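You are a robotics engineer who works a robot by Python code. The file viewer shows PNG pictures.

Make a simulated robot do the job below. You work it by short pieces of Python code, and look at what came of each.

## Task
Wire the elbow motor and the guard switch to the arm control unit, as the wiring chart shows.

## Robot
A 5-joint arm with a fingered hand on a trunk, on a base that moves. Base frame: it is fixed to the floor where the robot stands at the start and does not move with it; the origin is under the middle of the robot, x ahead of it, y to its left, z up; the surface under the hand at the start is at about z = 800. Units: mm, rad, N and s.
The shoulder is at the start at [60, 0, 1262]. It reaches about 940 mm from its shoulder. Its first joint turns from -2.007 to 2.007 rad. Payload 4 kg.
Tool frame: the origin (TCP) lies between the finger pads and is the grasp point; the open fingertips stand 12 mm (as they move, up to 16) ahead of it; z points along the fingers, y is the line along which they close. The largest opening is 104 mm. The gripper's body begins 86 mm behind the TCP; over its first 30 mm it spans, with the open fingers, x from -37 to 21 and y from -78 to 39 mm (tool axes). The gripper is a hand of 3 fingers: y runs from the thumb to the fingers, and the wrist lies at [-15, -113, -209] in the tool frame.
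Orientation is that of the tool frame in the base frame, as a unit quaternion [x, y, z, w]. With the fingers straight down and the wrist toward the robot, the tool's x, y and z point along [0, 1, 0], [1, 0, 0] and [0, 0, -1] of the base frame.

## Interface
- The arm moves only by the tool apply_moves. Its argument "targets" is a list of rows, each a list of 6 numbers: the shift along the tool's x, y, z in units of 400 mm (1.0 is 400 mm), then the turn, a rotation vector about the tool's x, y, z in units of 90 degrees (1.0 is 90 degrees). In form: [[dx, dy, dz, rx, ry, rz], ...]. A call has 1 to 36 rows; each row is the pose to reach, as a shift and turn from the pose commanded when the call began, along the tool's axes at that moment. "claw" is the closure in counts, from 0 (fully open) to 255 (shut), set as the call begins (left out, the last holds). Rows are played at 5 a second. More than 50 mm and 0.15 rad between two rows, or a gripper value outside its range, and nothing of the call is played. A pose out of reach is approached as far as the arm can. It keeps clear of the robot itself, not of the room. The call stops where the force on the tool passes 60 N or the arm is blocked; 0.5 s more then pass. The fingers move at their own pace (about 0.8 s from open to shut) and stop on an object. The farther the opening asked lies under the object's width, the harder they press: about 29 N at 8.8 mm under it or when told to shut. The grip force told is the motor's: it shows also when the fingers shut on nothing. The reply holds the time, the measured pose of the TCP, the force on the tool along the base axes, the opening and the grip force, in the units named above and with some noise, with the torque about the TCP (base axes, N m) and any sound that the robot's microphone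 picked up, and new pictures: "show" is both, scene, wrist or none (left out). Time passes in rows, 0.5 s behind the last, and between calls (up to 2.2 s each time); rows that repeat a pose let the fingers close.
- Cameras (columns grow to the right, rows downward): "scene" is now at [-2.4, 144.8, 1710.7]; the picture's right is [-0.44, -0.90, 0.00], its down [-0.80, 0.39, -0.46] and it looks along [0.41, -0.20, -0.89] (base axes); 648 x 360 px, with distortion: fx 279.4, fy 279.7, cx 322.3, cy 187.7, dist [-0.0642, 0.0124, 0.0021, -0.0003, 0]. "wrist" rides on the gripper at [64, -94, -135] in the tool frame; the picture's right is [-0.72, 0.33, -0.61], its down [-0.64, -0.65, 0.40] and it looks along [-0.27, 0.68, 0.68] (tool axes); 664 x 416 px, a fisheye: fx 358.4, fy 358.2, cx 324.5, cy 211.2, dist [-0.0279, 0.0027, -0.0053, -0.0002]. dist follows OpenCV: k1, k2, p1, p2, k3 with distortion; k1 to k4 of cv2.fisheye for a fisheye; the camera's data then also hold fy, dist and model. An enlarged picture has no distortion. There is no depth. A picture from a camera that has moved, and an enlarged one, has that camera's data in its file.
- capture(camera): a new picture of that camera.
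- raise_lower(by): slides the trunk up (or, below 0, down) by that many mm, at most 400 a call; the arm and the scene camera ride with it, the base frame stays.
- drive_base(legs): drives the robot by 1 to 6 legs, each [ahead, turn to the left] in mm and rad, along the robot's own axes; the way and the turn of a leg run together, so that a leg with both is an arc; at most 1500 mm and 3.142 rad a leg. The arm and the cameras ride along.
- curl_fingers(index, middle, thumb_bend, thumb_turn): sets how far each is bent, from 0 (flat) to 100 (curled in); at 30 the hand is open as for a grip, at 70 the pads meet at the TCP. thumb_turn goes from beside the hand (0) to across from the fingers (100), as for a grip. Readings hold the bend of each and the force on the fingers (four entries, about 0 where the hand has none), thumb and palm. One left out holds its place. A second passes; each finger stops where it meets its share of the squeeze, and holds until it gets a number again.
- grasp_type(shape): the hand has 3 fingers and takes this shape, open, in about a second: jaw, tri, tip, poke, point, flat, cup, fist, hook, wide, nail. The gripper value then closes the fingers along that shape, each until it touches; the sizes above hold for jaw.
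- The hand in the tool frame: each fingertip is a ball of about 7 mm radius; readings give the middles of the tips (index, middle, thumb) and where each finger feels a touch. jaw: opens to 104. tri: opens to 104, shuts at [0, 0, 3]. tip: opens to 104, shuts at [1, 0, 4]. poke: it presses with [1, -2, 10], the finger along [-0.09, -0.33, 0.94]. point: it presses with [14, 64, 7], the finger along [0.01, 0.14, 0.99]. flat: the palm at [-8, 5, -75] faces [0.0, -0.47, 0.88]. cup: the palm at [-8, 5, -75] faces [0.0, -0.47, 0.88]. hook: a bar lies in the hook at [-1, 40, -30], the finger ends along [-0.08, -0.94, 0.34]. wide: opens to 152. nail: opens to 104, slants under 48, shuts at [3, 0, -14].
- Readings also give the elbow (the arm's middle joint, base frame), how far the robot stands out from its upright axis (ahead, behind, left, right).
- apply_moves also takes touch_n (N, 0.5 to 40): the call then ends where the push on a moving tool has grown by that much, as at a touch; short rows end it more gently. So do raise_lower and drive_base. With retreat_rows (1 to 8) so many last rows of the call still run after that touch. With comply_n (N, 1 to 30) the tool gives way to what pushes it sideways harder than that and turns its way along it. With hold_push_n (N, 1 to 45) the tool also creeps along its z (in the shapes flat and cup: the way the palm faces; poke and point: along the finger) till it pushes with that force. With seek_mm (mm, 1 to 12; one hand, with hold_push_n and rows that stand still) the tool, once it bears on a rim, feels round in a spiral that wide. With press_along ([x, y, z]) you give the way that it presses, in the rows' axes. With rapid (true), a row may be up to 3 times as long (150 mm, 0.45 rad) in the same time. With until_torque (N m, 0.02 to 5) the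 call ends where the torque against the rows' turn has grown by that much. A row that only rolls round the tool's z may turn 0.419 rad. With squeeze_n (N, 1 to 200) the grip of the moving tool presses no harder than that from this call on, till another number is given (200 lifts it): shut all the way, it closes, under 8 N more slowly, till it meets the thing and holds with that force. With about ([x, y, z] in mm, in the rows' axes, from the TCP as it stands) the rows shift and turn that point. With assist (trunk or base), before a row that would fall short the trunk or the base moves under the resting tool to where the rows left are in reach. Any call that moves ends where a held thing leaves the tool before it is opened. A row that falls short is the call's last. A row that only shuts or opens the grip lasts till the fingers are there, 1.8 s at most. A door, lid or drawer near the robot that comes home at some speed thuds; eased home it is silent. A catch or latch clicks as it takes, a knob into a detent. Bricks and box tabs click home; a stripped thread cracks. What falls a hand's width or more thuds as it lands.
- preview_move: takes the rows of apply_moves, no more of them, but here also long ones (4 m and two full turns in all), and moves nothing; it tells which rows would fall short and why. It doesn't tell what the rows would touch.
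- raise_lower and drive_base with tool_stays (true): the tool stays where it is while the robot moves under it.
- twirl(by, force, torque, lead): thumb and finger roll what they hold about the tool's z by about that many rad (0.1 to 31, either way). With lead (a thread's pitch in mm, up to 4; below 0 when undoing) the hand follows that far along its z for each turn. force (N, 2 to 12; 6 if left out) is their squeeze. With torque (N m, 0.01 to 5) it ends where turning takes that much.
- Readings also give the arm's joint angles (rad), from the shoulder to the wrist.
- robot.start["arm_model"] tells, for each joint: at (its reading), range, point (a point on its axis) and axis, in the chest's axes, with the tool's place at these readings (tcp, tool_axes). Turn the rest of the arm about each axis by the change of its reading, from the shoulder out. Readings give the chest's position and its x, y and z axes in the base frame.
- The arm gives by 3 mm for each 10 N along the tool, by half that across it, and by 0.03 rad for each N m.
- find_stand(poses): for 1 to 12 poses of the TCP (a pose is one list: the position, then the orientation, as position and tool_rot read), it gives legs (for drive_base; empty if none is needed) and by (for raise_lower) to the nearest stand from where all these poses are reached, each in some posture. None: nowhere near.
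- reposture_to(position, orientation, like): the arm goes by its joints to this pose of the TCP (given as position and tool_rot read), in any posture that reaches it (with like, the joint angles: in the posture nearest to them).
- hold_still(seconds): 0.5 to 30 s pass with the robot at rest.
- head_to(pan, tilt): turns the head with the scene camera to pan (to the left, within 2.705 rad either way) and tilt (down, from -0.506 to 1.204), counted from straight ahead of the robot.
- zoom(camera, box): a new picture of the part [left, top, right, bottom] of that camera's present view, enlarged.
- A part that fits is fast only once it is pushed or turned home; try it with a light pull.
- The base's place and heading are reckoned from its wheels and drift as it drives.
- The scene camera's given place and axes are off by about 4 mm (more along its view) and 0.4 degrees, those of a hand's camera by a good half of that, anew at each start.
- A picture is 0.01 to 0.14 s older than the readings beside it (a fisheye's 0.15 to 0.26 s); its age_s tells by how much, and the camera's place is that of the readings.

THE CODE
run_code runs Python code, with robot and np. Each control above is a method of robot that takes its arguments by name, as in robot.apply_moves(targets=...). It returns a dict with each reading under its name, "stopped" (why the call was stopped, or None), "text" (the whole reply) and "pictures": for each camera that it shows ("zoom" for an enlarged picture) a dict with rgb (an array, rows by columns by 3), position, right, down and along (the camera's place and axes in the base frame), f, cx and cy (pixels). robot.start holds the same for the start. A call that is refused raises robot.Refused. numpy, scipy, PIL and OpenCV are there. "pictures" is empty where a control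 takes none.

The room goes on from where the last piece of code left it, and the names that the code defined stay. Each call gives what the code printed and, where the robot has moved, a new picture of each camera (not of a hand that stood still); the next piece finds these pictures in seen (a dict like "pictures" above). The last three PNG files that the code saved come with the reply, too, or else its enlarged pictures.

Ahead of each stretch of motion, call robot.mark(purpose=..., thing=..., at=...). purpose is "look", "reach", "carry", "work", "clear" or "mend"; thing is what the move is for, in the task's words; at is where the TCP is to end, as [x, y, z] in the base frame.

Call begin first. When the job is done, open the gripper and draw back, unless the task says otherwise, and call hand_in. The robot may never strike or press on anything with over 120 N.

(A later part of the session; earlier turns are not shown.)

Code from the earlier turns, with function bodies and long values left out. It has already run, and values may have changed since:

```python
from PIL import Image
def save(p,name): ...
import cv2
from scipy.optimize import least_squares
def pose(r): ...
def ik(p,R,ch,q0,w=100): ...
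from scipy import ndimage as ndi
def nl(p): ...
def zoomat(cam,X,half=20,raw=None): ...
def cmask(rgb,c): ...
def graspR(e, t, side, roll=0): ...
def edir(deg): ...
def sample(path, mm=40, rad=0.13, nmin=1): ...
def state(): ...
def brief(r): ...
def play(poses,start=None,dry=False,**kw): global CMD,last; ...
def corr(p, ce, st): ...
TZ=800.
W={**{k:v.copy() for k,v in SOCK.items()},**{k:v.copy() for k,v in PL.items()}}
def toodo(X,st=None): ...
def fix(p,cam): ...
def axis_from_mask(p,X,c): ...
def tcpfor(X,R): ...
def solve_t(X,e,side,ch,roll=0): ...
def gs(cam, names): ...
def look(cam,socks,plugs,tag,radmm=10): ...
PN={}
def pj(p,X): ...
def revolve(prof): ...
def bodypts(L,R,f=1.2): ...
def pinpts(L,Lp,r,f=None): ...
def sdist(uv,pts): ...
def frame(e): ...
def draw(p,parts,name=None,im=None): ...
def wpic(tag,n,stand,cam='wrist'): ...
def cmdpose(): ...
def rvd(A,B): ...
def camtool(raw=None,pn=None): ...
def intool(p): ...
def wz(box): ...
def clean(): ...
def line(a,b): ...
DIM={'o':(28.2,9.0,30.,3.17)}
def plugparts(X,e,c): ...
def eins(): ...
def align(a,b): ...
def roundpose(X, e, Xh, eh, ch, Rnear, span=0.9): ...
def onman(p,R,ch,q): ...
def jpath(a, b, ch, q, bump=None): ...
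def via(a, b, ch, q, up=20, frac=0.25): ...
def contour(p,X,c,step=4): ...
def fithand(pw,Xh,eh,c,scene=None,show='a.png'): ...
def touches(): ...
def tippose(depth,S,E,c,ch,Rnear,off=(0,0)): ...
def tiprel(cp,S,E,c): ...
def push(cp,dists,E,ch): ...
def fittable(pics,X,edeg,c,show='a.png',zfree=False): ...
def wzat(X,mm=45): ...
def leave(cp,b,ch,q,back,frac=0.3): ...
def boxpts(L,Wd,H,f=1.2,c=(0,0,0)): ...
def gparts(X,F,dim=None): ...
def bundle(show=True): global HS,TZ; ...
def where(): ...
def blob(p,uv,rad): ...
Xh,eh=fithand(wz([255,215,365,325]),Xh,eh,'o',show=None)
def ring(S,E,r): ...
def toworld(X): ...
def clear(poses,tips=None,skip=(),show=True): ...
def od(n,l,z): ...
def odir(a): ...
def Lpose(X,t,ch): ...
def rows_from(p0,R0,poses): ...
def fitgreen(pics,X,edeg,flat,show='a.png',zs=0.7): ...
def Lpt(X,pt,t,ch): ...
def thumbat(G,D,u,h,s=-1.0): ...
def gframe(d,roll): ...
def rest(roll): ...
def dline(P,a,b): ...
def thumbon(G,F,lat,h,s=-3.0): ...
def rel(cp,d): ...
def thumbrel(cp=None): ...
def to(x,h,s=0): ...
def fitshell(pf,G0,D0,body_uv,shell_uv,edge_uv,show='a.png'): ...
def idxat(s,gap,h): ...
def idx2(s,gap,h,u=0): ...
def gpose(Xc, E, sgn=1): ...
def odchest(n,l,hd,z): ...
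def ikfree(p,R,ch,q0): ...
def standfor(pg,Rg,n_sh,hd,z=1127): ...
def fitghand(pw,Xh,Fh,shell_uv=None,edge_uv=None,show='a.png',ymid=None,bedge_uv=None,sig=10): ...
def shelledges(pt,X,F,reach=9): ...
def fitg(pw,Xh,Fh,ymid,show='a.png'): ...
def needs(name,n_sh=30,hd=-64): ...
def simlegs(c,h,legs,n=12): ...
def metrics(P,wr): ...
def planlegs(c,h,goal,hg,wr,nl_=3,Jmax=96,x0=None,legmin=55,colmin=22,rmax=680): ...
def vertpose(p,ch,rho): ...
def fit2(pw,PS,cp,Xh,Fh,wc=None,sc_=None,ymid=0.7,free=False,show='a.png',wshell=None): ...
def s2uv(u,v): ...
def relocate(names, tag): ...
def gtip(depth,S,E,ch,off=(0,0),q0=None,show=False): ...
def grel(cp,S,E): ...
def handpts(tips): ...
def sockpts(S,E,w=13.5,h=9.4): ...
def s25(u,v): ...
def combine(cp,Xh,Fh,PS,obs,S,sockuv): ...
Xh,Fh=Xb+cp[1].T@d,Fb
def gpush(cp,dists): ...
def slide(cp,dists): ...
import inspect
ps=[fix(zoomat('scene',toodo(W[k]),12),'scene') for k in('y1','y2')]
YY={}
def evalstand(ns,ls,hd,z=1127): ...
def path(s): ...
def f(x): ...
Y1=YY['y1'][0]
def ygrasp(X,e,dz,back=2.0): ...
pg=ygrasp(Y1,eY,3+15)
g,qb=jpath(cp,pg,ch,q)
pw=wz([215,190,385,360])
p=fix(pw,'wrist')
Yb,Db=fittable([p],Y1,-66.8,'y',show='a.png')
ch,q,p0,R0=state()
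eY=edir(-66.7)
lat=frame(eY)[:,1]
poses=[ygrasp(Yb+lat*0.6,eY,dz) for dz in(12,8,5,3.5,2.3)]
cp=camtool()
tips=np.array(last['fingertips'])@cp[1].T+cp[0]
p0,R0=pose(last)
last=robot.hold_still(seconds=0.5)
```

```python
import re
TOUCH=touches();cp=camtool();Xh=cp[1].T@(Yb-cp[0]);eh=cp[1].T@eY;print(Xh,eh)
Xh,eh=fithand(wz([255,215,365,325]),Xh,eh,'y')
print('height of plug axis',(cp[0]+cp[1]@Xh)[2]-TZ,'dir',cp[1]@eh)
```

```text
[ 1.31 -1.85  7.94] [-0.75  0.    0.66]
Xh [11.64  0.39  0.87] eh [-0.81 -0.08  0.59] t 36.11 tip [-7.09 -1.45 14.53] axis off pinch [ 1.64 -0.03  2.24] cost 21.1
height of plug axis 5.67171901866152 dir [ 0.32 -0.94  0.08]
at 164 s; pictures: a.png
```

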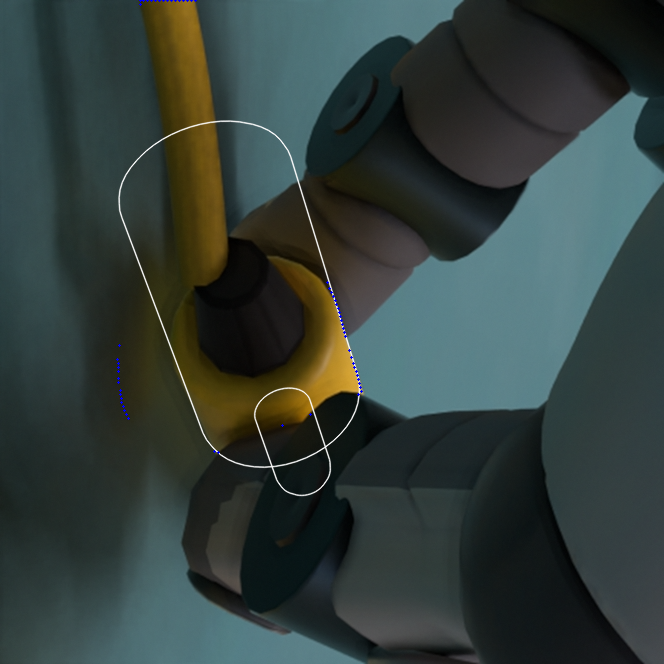

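```python
clean()
ch,q,p0,R0=state();cp=(p0,R0)
Xh=np.array([1.3,-0.6,7.9]);eh=np.array([-0.755,0,0.656]);eh/=np.linalg.norm(eh)
S=toodo(W['gOUT']);E=eins()
pb=roundpose(S+frame(E)@[-30-9.5-13.75,0,4],E,Xh,eh,ch,graspR(E,np.radians(41),'R'),1.2)
g,qb=via(cp,pb,ch,q,up=45,frac=0.35);poses=sample(g,mm=32,rad=0.11);print(np.degrees(qb),len(poses));clear(poses[3:])
print([np.round(nl(toworld(p_)[0])).tolist() for p_,R_ in poses])
robot.mark(purpose='carry',thing='yellow lead plug to guard switch OUT',at=[float(v) for v in pb[0]])
play(poses,start=cp)
last=robot.hold_still(seconds=0.5);brief(last)
pw=wz([255,215,365,325]);save(pw,'a.png')
```

```text
[-91.92  50.46  90.46   5.65 -96.23] 13
{'table': (42.7, 9, 0)}
[[527.0, 162.0, 829.0], [535.0, 177.0, 851.0], [550.0, 203.0, 857.0], [565.0, 229.0, 858.0], [580.0, 255.0, 858.0], [595.0, 281.0, 858.0], [610.0, 308.0, 858.0], [625.0, 334.0, 859.0], [640.0, 360.0, 859.0], [655.0, 386.0, 859.0], [670.0, 412.0, 859.0], [685.0, 438.0, 859.0], [693.0, 451.0, 859.0]]
pos [731.8 388.1 857.2] F [-0.6, 1.2, 0.2] T [0.0, 0.03, 0.01] w 2.8 gf 13.3 stopped None
  tips [[1.6, 9.2, 5.1], [-7.2, -1.6, -58.2], [0.7, -10.9, 2.2]] ff [20.9, 0.0, 0.0, 0.0, 21.5, 0.1] q [-91.7  50.7  90.3   5.7 -96.5]
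  > touch: [[1.7, 6.2, 5.5], -, [2.0, -7.0, 3.8]]
  > joints allow a turn about the tool's z of: [0.349, 0.0]
  err [ 0.78 -1.89 -1.85] [-0.17  0.22  0.05] 13 rows
pos [731.8 388.1 858.1] F [0.9, 0.9, -0.4] T [-0.02, 0.02, 0.02] w 4.7 gf 13.2 stopped None
  tips [[0.7, 9.1, 5.4], [-8.7, -3.0, -59.4], [0.7, -11.9, 3.4]] ff [12.4, 0.0, 0.0, 0.0, 12.6, 0.1] q [-91.7  50.8  90.3   5.6 -96.4]
  > mean force: [-0.09, -0.04, -0.08]
  > touch: [[1.5, 5.3, 5.8], -, [2.4, -7.4, 3.9]]
at 168 s; pictures: scene, wrist, a.png
```

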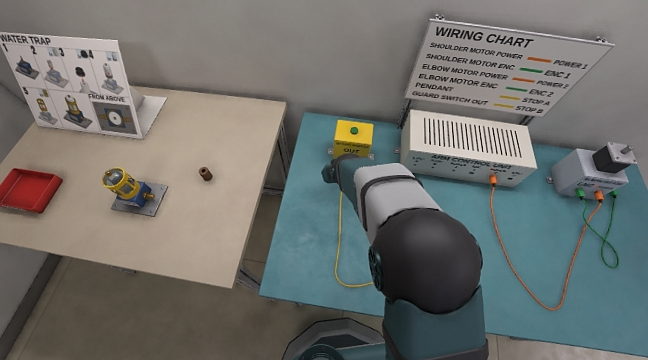

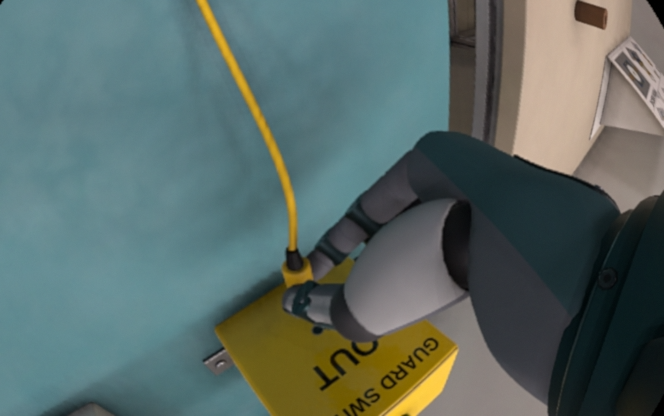

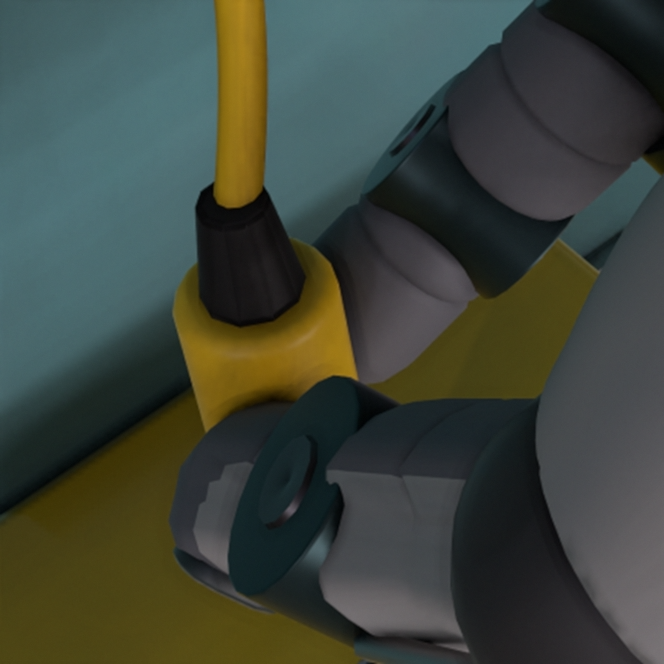

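```python
clean()
def conepts(L,r1,r2,Lr,n=40):
    a=np.linspace(0,2*np.pi,n,endpoint=False);return np.r_[np.c_[np.full(n,-L/2),r1*np.cos(a),r1*np.sin(a)],np.c_[np.full(n,-L/2-Lr),r2*np.cos(a),r2*np.sin(a)]]
def darkc(p,uv,th=None,step=3):
    g=ndi.gaussian_filter(p['rgb'].astype(float),(0.8,0.8,0));v=g[...,1]
    lab,n=ndi.label(v<(th or 50));m=lab==lab[int(uv[1]),int(uv[0])]
    cs=max(cv2.findContours(m.astype(np.uint8),cv2.RETR_EXTERNAL,cv2.CHAIN_APPROX_NONE)[0],key=len).reshape(-1,2).astype(float);return cs[::step]
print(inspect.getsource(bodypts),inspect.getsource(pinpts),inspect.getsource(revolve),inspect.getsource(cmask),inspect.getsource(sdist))
ims=[]
for p,X in zip(ps,([532.68,104.31,806.66],[495.03,88.66,806.66])):
    X=np.array(X);e=edir(-67.15);F=frame(e)
    im=draw(p,plugparts(X,e,'y')+[conepts(27.5,4.6,3.0,9.0)@F.T+X]);ims.append(im[280:500,350:830])
Image.fromarray(cv2.resize(np.vstack(ims),None,fx=2,fy=2,interpolation=cv2.INTER_CUBIC)).save('a.png')
Image.fromarray(cv2.resize(pw['rgb'][150:470,130:450],None,fx=3,fy=3,interpolation=cv2.INTER_CUBIC)).save('b.png')
```

```text
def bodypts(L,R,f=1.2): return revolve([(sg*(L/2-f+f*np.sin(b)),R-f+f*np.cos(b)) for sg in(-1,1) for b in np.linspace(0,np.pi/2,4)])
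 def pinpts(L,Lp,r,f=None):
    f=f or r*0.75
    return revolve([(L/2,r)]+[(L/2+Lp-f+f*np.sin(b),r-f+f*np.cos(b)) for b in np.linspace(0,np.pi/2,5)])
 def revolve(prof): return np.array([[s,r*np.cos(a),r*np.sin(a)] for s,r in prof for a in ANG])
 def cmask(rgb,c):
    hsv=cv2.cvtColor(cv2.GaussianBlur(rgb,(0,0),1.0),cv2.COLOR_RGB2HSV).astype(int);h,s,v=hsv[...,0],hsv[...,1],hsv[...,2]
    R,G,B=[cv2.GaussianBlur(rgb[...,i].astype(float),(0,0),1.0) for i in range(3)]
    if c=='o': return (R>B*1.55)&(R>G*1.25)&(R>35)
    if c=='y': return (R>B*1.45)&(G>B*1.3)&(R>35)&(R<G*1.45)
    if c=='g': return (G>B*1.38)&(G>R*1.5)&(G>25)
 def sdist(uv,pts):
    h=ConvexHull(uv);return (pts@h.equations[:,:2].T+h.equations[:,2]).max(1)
at 168 s; pictures: a.png, b.png
```

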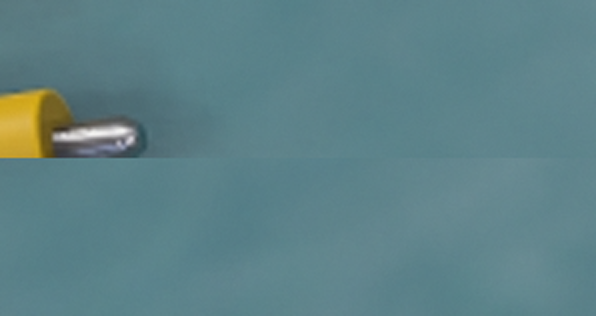

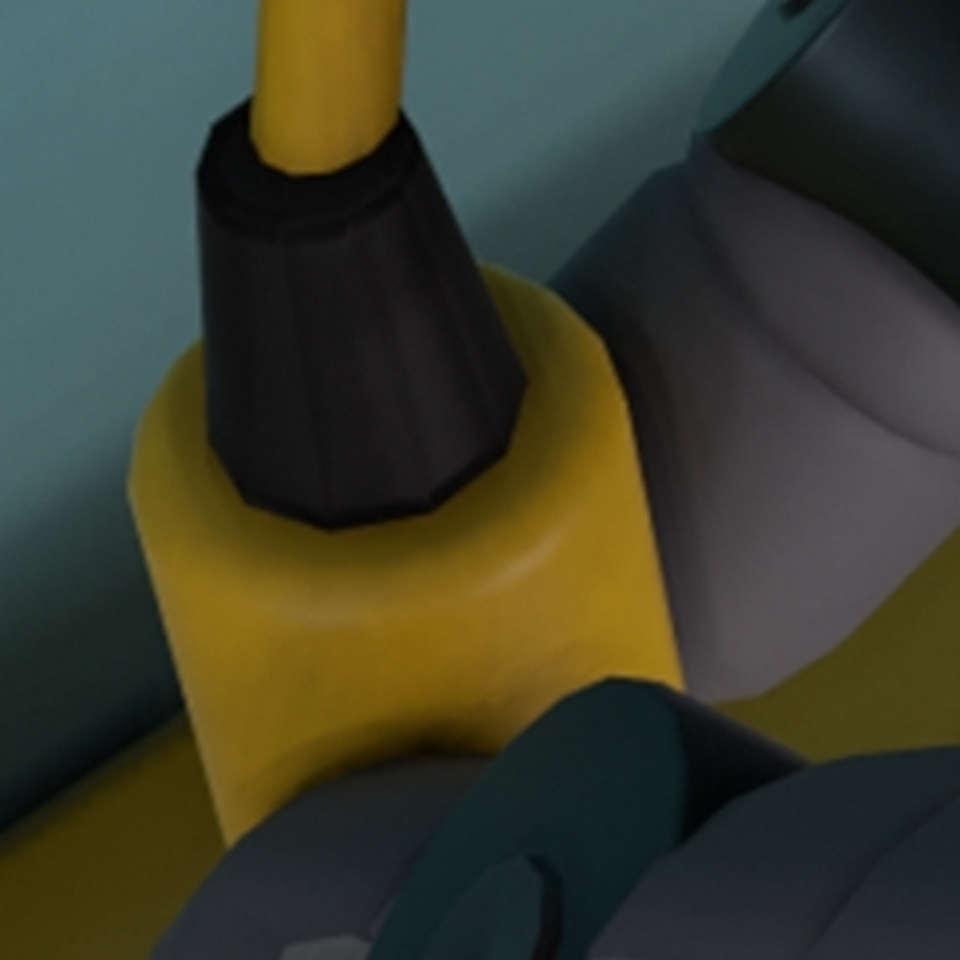

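```python
clean();ims=[]
for p,X in zip(ps,([532.68,104.31,806.66],[495.03,88.66,806.66])):
    X=np.array(X);e=edir(-67.15);F=frame(e)
    up=dict(p);k=5;up['rgb']=cv2.resize(p['rgb'],None,fx=k,fy=k,interpolation=cv2.INTER_CUBIC);up['f']=p['f']*k;up['cx']=(p['cx']+.5)*k-.5;up['cy']=(p['cy']+.5)*k-.5
    im=draw(up,plugparts(X,e,'y')+[conepts(27.5,4.6,3.0,9.0)@F.T+X]);ims.append(im[820:1320,950:2250])
Image.fromarray(np.vstack(ims)).save('a.png')
p2=fix(zoomat('scene',toodo(W['y2']),14),'scene');save(p2,'b.png')
```

```text
at 168 s; pictures: a.png, b.png
```

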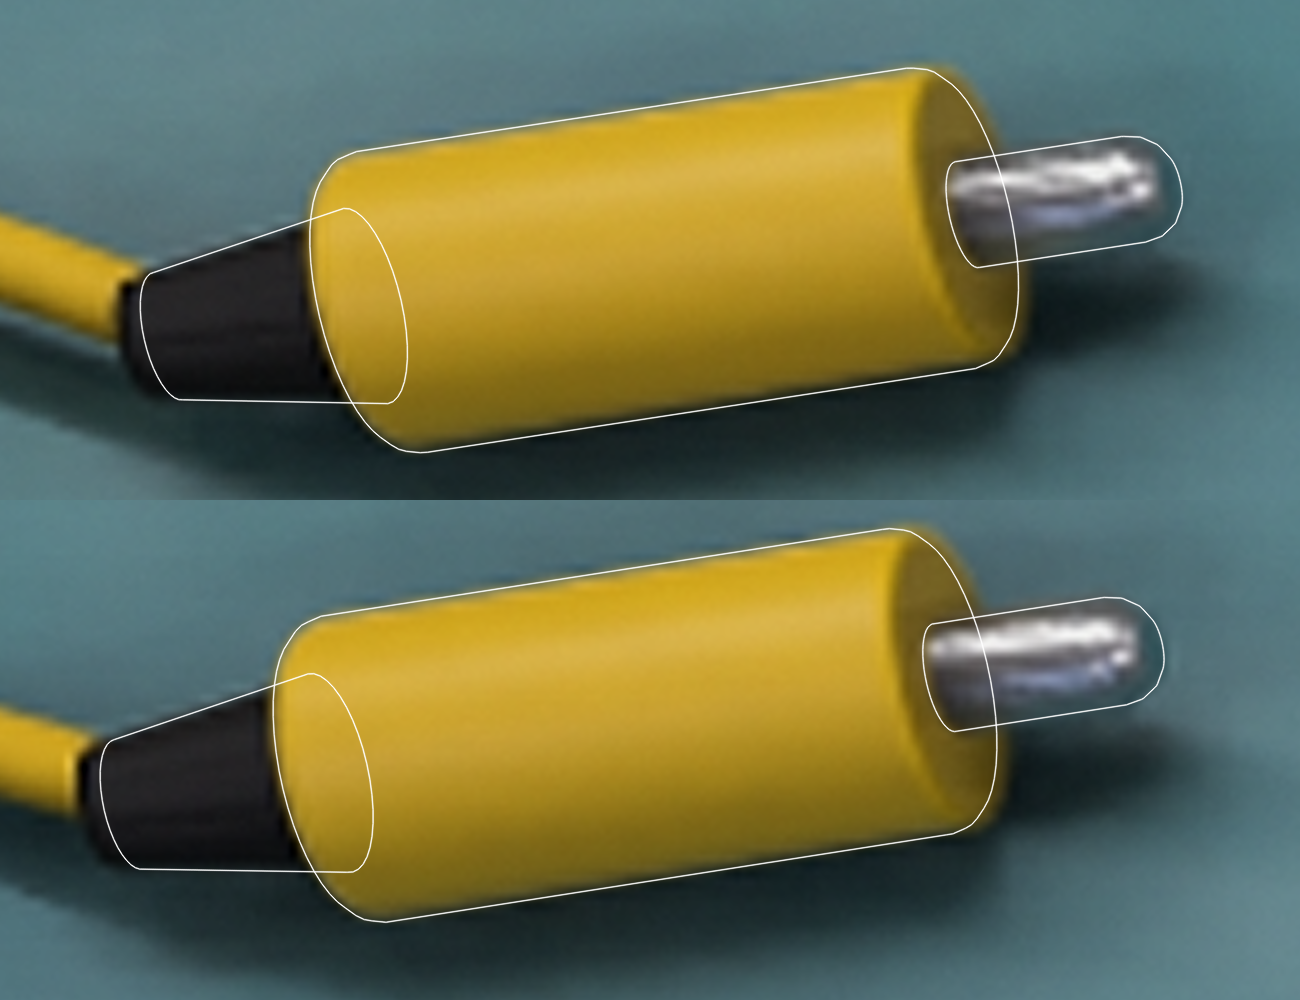

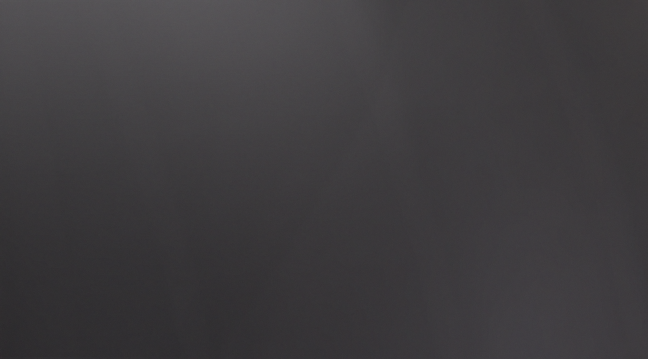

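```python
clean()
DIM['y']=(28.0,7.05,9.2,2.5);CONE=(4.55,3.0,10.0)
def edgesnap(rgb,pts,nrm,half=4):
    g=ndi.gaussian_filter(rgb.astype(float),(0.7,0.7,0));out=[]
    for u,n_ in zip(pts,nrm):
        s=np.arange(-half,half+.01,0.25);P=u+s[:,None]*n_
        v=np.stack([ndi.map_coordinates(g[...,k],[P[:,1],P[:,0]],order=1) for k in range(3)],1)
        d=np.linalg.norm(v[4:]-v[:-4],axis=1);j=d.argmax();w=np.clip(d-0.7*d[j],0,None)*(abs(np.arange(len(d))-j)<7)
        out.append(u+n_*(w@s[2:-2])/w.sum())
    return np.array(out)
def snapline(rgb,a,b,n=12):
    a,b=np.array(a,float),np.array(b,float);d=(b-a)/np.linalg.norm(b-a)
    return edgesnap(rgb,a+(b-a)*np.linspace(0,1,n)[:,None],np.tile([d[1],-d[0]],(n,1)))
def fityel(pw,Xh,eh,bodyuv,ringuv,topuv,coneuv,show='a.png'):
    pt=intool(pw);L,Rr,Lp,r=DIM['y'];s=pt['f']/np.linalg.norm(Xh-pt['position'])
    tc=TOUCH;mid=(tc[0]+tc[1])/2;pl=(tc[0]-tc[1])/np.linalg.norm(tc[0]-tc[1])
    def un(x):
        ee=eh+x[3]*np.array([0,1.,0])+x[4]*np.cross(eh,[0,1.,0]);ee/=np.linalg.norm(ee);w=np.cross(ee,[0,1.,0]);w/=np.linalg.norm(w)
        return x[:3],ee,np.c_[ee,np.cross(w,ee),w]
    def f(x):
        X,ee,F=un(x);C=conepts(L,*(np.array(CONE)+x[5:8]),n=60)@F.T+X
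        rr=[sdist(pj(pt,bodypts(L,Rr+x[8],1.2+x[9])@F.T+X),bodyuv)/s/0.1,sdist(pj(pt,C[:60]),ringuv)/s/0.08,sdist(pj(pt,C[60:]),topuv)/s/0.1,(sdist(pj(pt,C),coneuv)/s+0.07)/0.15]
        rr.append([(X+ee*((mid-X)@ee)-mid)[1]/0.5,(ee@pl)/0.06]);rr.append(x[5:10]/[.15,.15,.3,.1,.4])
        return np.concatenate(rr)
    b=least_squares(f,np.r_[Xh,np.zeros(7)]);X,ee,F=un(b.x);sd=np.sqrt(np.diag(np.linalg.pinv(b.jac.T@b.jac)))
    im=draw(pt,[bodypts(L,Rr)@F.T+X,pinpts(L,Lp,r)@F.T+X,conepts(L,*(np.array(CONE)+b.x[5:8]))@F.T+X])
    for u in np.r_[bodyuv,ringuv,topuv,coneuv]:cv2.circle(im,tuple(int(round(v)) for v in u),1,(255,0,0),-1)
    Image.fromarray(im).save(show)
    print('Xh',X,'eh',ee,'t',np.degrees(np.arctan2(ee[2],abs(ee[0]))).round(2),'tip',X+ee*(L/2+Lp),'axis off pinch',(X+ee*((mid-X)@ee)-mid),'pinch along',(mid-X)@ee,'dims',b.x[5:],'sd',sd[:3],np.degrees(sd[3:5]),'cost',b.cost.round(1))
    return X,ee
c3=lambda P:(np.array(P,float)+.5)/3-.5+[130,150]
TOUCH=touches();rgb=pw['rgb']
bodyuv=np.r_[snapline(rgb,*c3([(135,515),(222,830)])),snapline(rgb,*c3([(632,420),(680,675)])),c3([(128,487),(135,440),(170,370),(200,342),(483,265),(548,287),(600,335),(627,395)])]
ringuv=c3([(209,438),(245,500),(333,530),(432,512),(505,455),(527,380)]);topuv=c3([(250,98),(213,125),(197,175),(402,108),(420,150)])
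coneuv=np.r_[snapline(rgb,*c3([(198,200),(208,420)]),5),snapline(rgb,*c3([(430,170),(520,360)]),5)]
Xh1,eh1=fityel(pw,Xh,eh,bodyuv,ringuv,topuv,coneuv)
look('wrist',['gOUT'],[],'s5b',radmm=8)
```

```text
Xh [ 1.38 -0.94  7.92] eh [-0.76 -0.09  0.64] t 40.25 tip [-16.26  -2.94  22.85] axis off pinch [1.25 0.32 1.52] pinch along -2.4014426914562588 dims [-0.1   0.02 -0.39 -0.11  0.06] sd [0.32 0.42 0.62] [0.97 0.63] cost 8.0
gOUT [343.1 310.1] off mm [0.7 0.1] area mm2 30.1 0.99
at 168 s; pictures: a.png, obs_wrist.png
```

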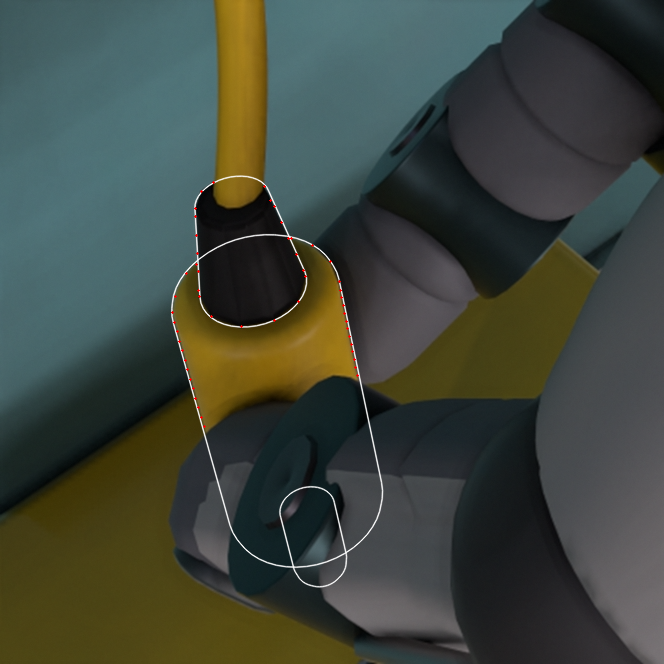

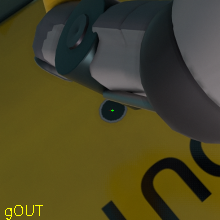

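```python
clean()
bundle();Xh,eh=Xh1,eh1
ch,q,p0,R0=state();cp=camtool(pn=PN['s5b']);S=toodo(W['gOUT']);E=eins();print(S,nl(W['gOUT']));tiprel(cp,S,E,'y')
b1=tippose(-16,S,E,'y',ch,cp[1]);b2=tippose(-5,S,E,'y',ch,b1[1])
poses=[line(cp,b1)(0.35),line(cp,b1)(0.75),b1,tippose(-9,S,E,'y',ch,b1[1]),b2];clear(poses)
play(poses,start=cp)
last=robot.hold_still(seconds=0.5);brief(last)
cp=camtool();tiprel(cp,S,E,'y');tiprel(pose(last),S,E,'y')
pw=wz([255,215,365,325]);pt=intool(pw);im=draw(pt,plugparts(Xh,eh,'y')+[conepts(28,4.45,3,9.6)@frame(eh).T+Xh]);Image.fromarray(im).save('a.png')
```

```text
cal {'scene': array([ 1.18, -3.55,  1.57,  0.3 , -0.03, -0.16]), 'wrist': array([-0.15, -0.22,  0.32, -0.08, -0.08,  0.21])}
table 799.94 hs 49.8 [0.81 0.43] drift [ 2.27 -8.59  0.08] s5b [-0.35 -0.05  0.01  0.01 -0.03  0.01]
rms 0.14 []
unit normal -5.382968587126399
[787.88 380.27 849.74] [750.26 446.74 849.74]
tip rel [-29.08  -3.34   3.37] dir [-3.73  3.17]
{'guard': (20.9, 4, 1), 'table': (38.6, 4, 0)}
pos [755.5 388.5 856.1] F [0.2, -0.2, -0.3] T [0.0, 0.03, 0.0] w 4.7 gf 13.1 stopped None
  tips [[0.7, 9.1, 5.4], [-8.7, -3.0, -59.4], [0.7, -11.9, 3.4]] ff [12.4, 0.0, 0.0, 0.0, 12.4, 0.1] q [ -91.4   54.8   80.5   15.6 -100.8]
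  > touch: [[2.4, 5.4, 5.2], -, [1.4, -7.9, 3.6]]
  > joints allow a turn about the tool's z of: [0.0, 0.0]
  err [-0.65  0.45  1.18] [ 0.08  0.07 -0.13] 5 rows
pos [755.4 388.5 856. ] F [0.3, 0.6, -0.4] T [0.01, -0.03, 0.01] w 4.7 gf 13.1 stopped None
  tips [[0.7, 9.1, 5.4], [-8.7, -3.0, -59.4], [0.7, -11.9, 3.4]] ff [12.4, 0.1, 0.0, 0.1, 12.3, 0.0] q [ -91.4   54.8   80.6   15.5 -100.8]
  > mean force: [0.22, 0.22, -0.19]
  > touch: [[1.7, 6.5, 4.6], -, [2.5, -7.3, 3.9]]
tip rel [-5.23 -0.21  0.22] dir [-0.29 -0.04]
tip rel [-5.82  0.22  1.06] dir [-0.34 -0.01]
at 170 s; pictures: scene, wrist, a.png
```

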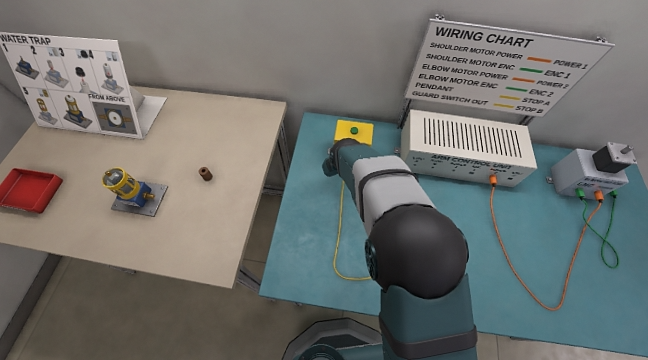

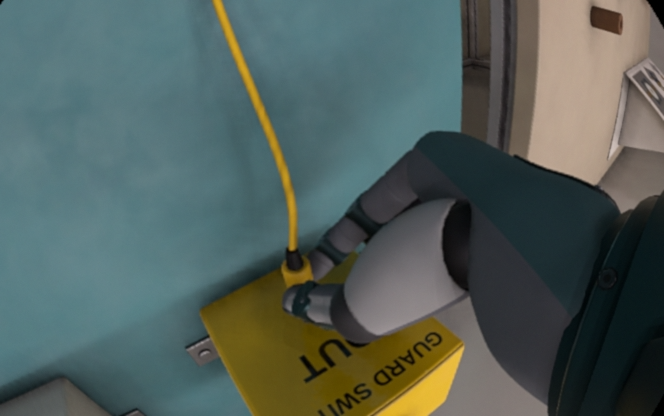

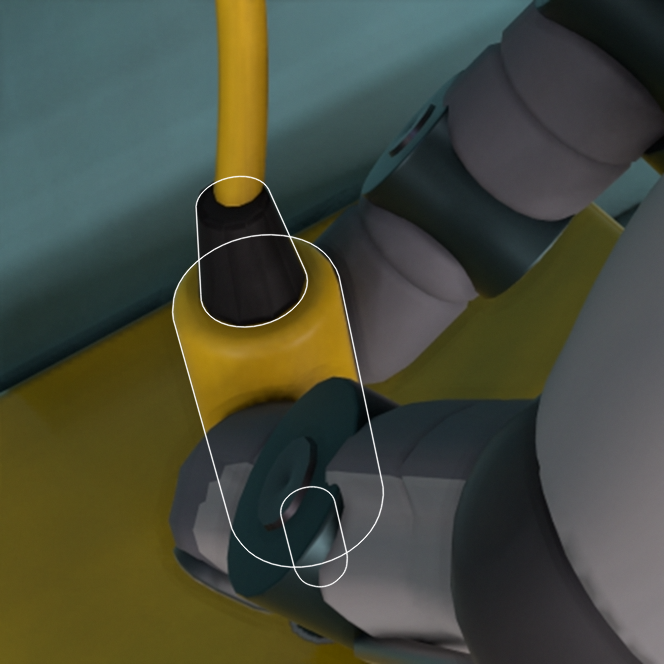

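```python
clean()
poses=[tippose(d_,S,E,'y',ch,cp[1]) for d_ in(-3,-1,1,3,5,7,9,11)]
robot.mark(purpose='work',thing='yellow lead plug into guard switch OUT',at=[float(v) for v in tippose(9.2,S,E,'y',ch,cp[1])[0]])
play(poses,start=cp,touch_n=4)
cp=camtool();tiprel(cp,S,E,'y');tiprel(pose(last),S,E,'y');print(np.array(last['ft_force'])@frame(E))
pw=wz([255,215,365,325]);pt=intool(pw);im=draw(pt,plugparts(Xh,eh,'y')+[conepts(28,4.45,3,9.6)@frame(eh).T+Xh]);Image.fromarray(im).save('a.png')
```

```text
pos [764.6 386.5 856.8] F [0.9, -1.8, 1.3] T [-0.03, -0.04, -0.05] w 4.7 gf 21.8 stopped stopped in row 7: the force on the tool changed by as much as was asked; the commanded pose now lies on the row's line, as far along as the tool got
  tips [[2.2, 8.3, 4.7], [-8.2, -1.7, -59.3], [0.4, -11.1, 2.9]] ff [19.1, 0.0, 0.0, 0.1, 20.7, 0.0] q [ -91.1   56.    78.2   16.7 -101.5]
  > touch: [[3.1, 4.7, 4.9], -, [0.9, -7.3, 3.7]]
  > joints allow a turn about the tool's z of: [0.0, 0.0]
  > stopped in row 7: the force on the tool changed by as much as was asked; the commanded pose now lies on the row's line, as far along as the tool got
  err [-7.48 -0.01  1.9 ] [-0.02 -0.08  0.07] 8 rows
tip rel [ 3.59 -0.14  0.95] dir [0.1  0.16]
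tip rel [ 3.57 -0.71  1.94] dir [0.07 0.08]
[ 1.07 -1.7   1.3 ]
at 172 s; pictures: scene, wrist, a.png
```

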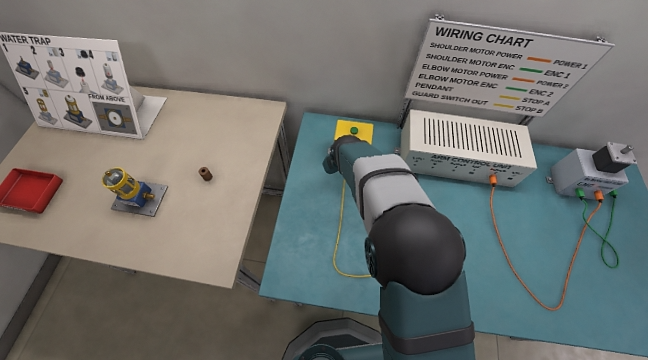

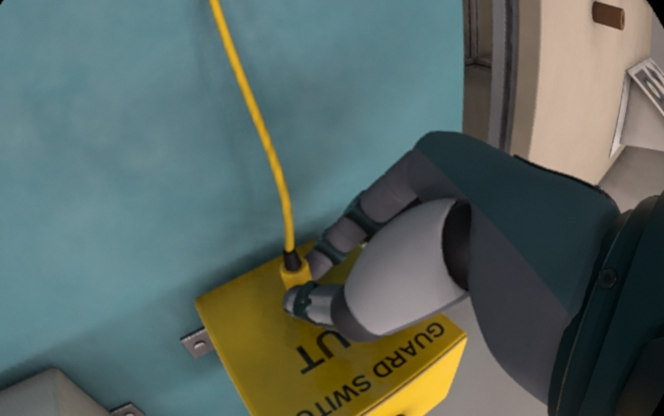

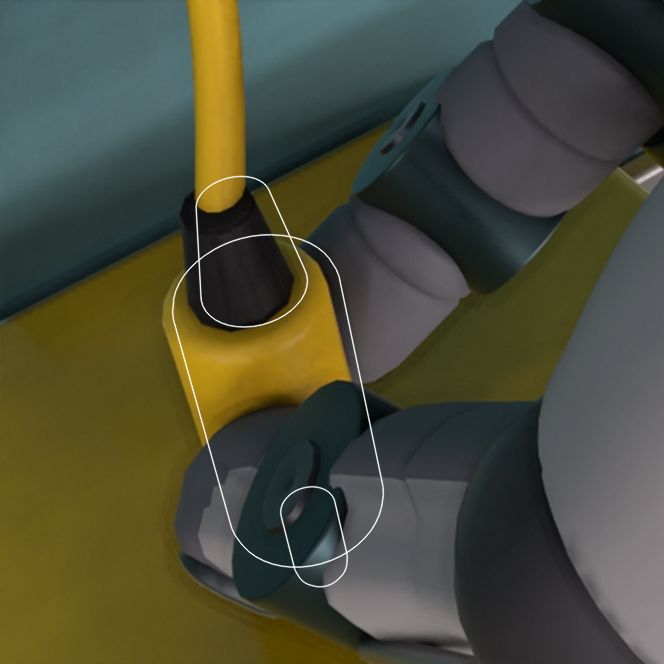

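```python
clean()
Image.fromarray(cv2.resize(pw['rgb'][150:470,130:450],None,fx=3,fy=3,interpolation=cv2.INTER_CUBIC)).save('a.png')
pz=fix(zoomat('scene',S-E*10,14),'scene');save(pz,'b.png')
print(cp[1].T@frame(E))
```

```text
[[-0.76 -0.45 -0.48]
 [-0.09  0.79 -0.6 ]
 [ 0.65 -0.42 -0.64]]
at 172 s; pictures: a.png, b.png
```

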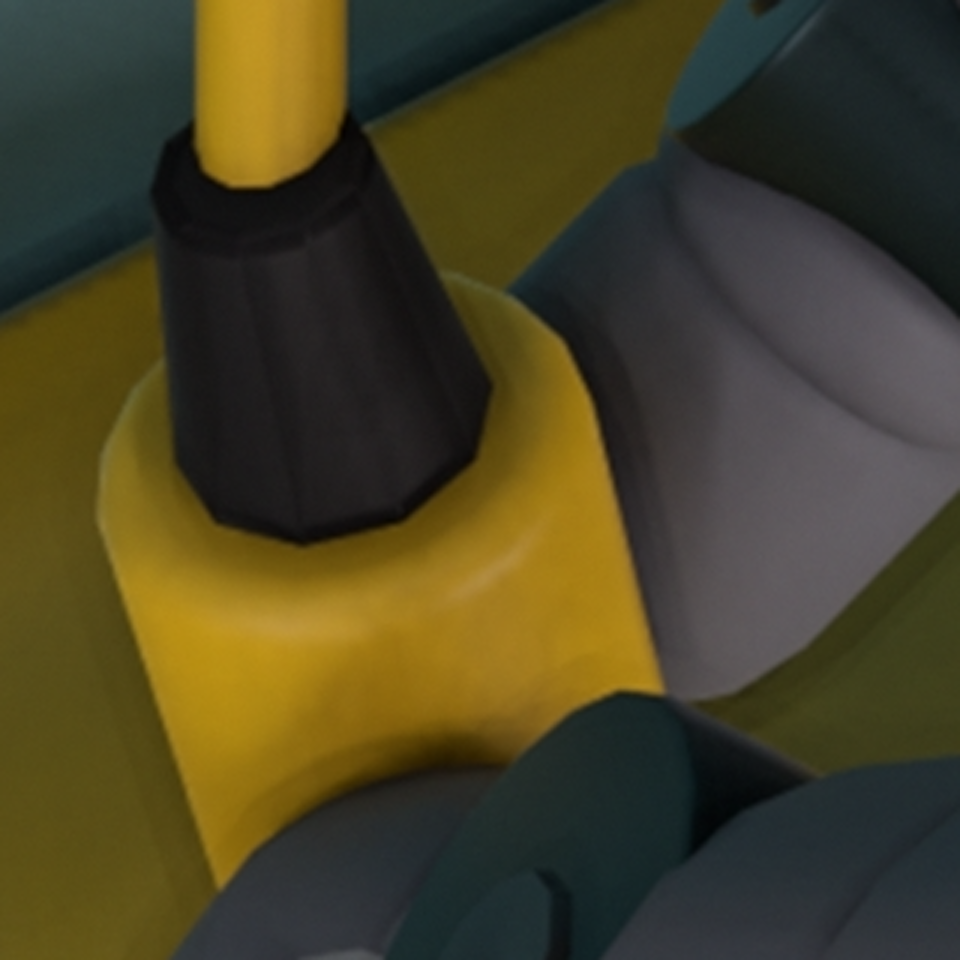

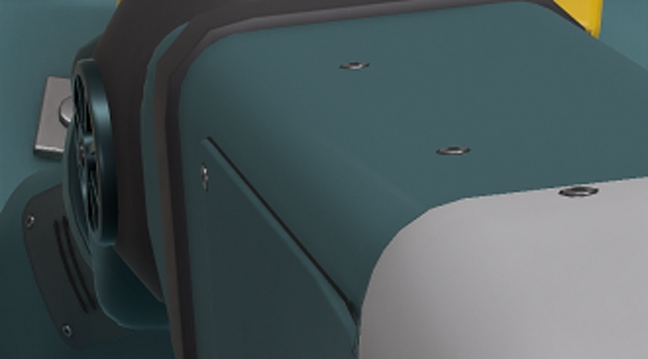

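```python
clean()
TOUCH=touches();rgb=pw['rgb']
bodyuv=np.r_[snapline(rgb,*c3([(108,555),(214,875)])),snapline(rgb,*c3([(598,425),(660,680)])),c3([(97,513),(103,452),(132,390),(162,360),(445,270),(512,293),(565,343),(591,402)])]
ringuv=c3([(176,462),(215,520),(303,546),(402,521),(475,462),(493,388)]);topuv=c3([(193,122),(165,145),(150,192),(352,112),(372,145)])
coneuv=np.r_[snapline(rgb,*c3([(153,215),(174,440)]),5),snapline(rgb,*c3([(385,172),(485,368)]),5)]
Xh2,eh2=fityel(pw,Xh,eh,bodyuv,ringuv,topuv,coneuv)
X0_,e0_=Xh,eh;Xh,eh=Xh2,eh2;tiprel(cp,S,E,'y');print((cp[0]+cp[1]@Xh-S)@frame(E))
```

```text
Xh [ 1.9  -1.15  8.32] eh [-0.77 -0.05  0.64] t 39.67 tip [-15.93  -2.35  23.11] axis off pinch [1.93 0.28 2.34] pinch along -2.631823193881081 dims [-0.09 -0.01 -0.24 -0.1   0.23] sd [0.34 0.44 0.64] [0.96 0.68] cost 6.3
tip rel [3.45 0.07 0.27] dir [ 2.05 -0.6 ]
[-19.73  -0.76   0.51]
at 172 s; pictures: a.png
```

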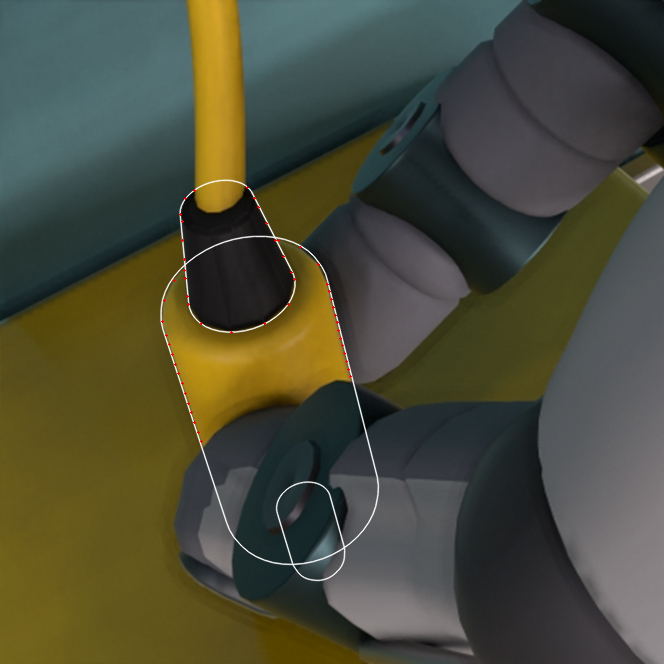

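```python
clean()
poses=push(cp,[2,4,6,8,10,12,13.5],E,ch)
play(poses,start=cp,touch_n=14)
cp=camtool();tiprel(cp,S,E,'y');print(np.array(last['ft_force'])@frame(E))
pw=wz([255,215,365,325]);pt=intool(pw);im=draw(pt,plugparts(Xh,eh,'y')+[conepts(28,4.45,3,9.6)@frame(eh).T+Xh]);Image.fromarray(im).save('a.png')
```

```text
pos [775.6 389.2 857. ] F [-6.0, 5.6, 5.2] T [-0.03, 0.02, -0.01] w 2.8 gf 5.0 stopped None
  tips [[2.4, 5.3, 2.9], [-8.2, -3.7, -50.1], [0.0, -6.9, 2.2]] ff [5.8, 0.0, 0.1, 0.0, 8.3, 0.0] q [ -91.    57.6   74.5   18.9 -101.6]
  > touch: [[2.0, 0.9, 4.2], -, [1.9, -3.4, 6.8]]
  > joints allow a turn about the tool's z of: [0.0, 0.0]
  err [-2.5   3.46  1.23] [0.06 0.11 0.07] 7 rows
tip rel [13.47  2.21  1.87] dir [ 2.07 -0.64]
[-6.52  4.99  5.2 ]
at 174 s; pictures: scene, wrist, a.png
```

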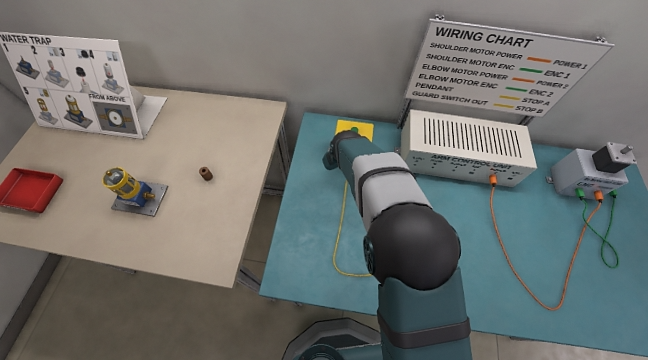

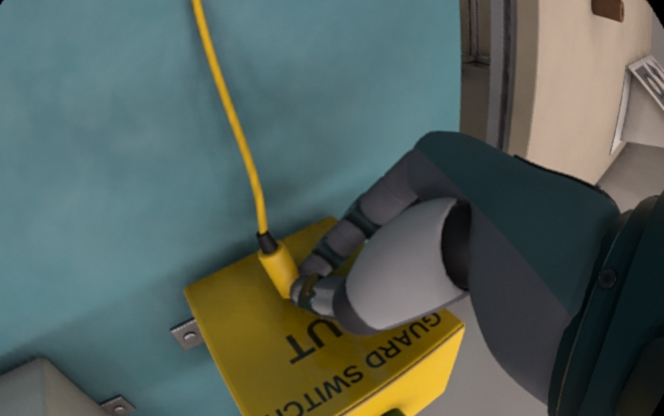

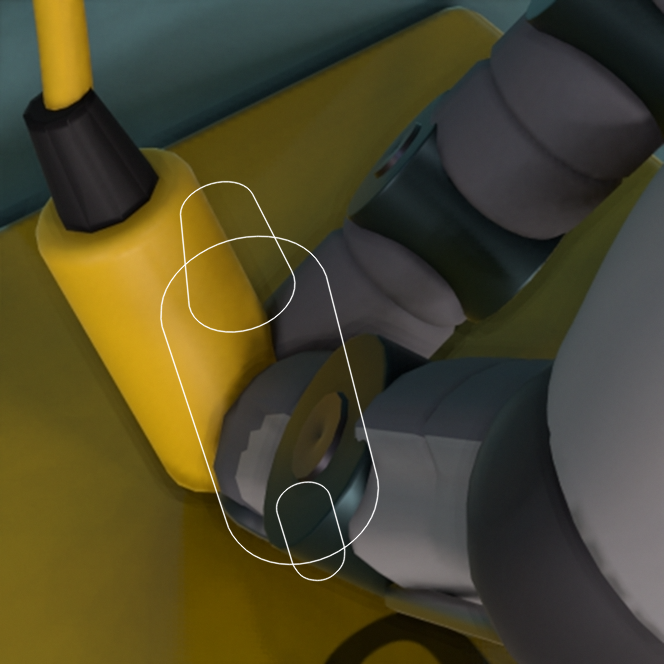

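```python
clean()
pw=wz([240,215,350,325]);save(pw,'a.png')
Image.fromarray(cv2.resize(pw['rgb'][60:380,80:400],None,fx=3,fy=3,interpolation=cv2.INTER_CUBIC)).save('b.png')
Image.fromarray(cv2.resize(pw['rgb'][300:620,160:480],None,fx=3,fy=3,interpolation=cv2.INTER_CUBIC)).save('c.png')
print(last['text'])
```

```text
time_s: 173.7
position: [775.6, 389.2, 857.0]
tool_rot: [-0.106, 0.899, -0.301, 0.299]
ft_force: [-6.0, 5.6, 5.2]
ft_torque: [-0.03, 0.02, -0.01]
grip_width: 2.8
grip_force: 5.0
shape: tip
bend: [70.0, 95.0, 72.0, 100.0]
finger forces: [5.8, 0.0, 0.1, 0.0, 8.3, 0.0]
fingertips: [[2.4, 5.3, 2.9], [-8.2, -3.7, -50.1], [0.0, -6.9, 2.2]]
touch: [[2.0, 0.9, 4.2], -, [1.9, -3.4, 6.8]]
joint angles: [-1.588, 1.005, 0.0, 1.3, 0.0, 0.33, -1.773]
elbow: [380.7, 345.7, 1280.7]
joints allow a turn about the tool's z of: [0.0, 0.0]
trunk travel left (down, up): [-640.0, 350.0]
robot x, y, heading: [71.8, 344.5, -1.389]
stands out: [286.0, 286.0, 715.0, 326.0]
chest position: [69.4, 344.5, 1126.1]
chest axes: [[0.1836, -0.983, 0.0007], [0.983, 0.1836, 0.0008], [-0.0009, 0.0006, 1.0]]
head pan, tilt: [1.449, 1.1]
at 174 s; pictures: a.png, b.png, c.png
```

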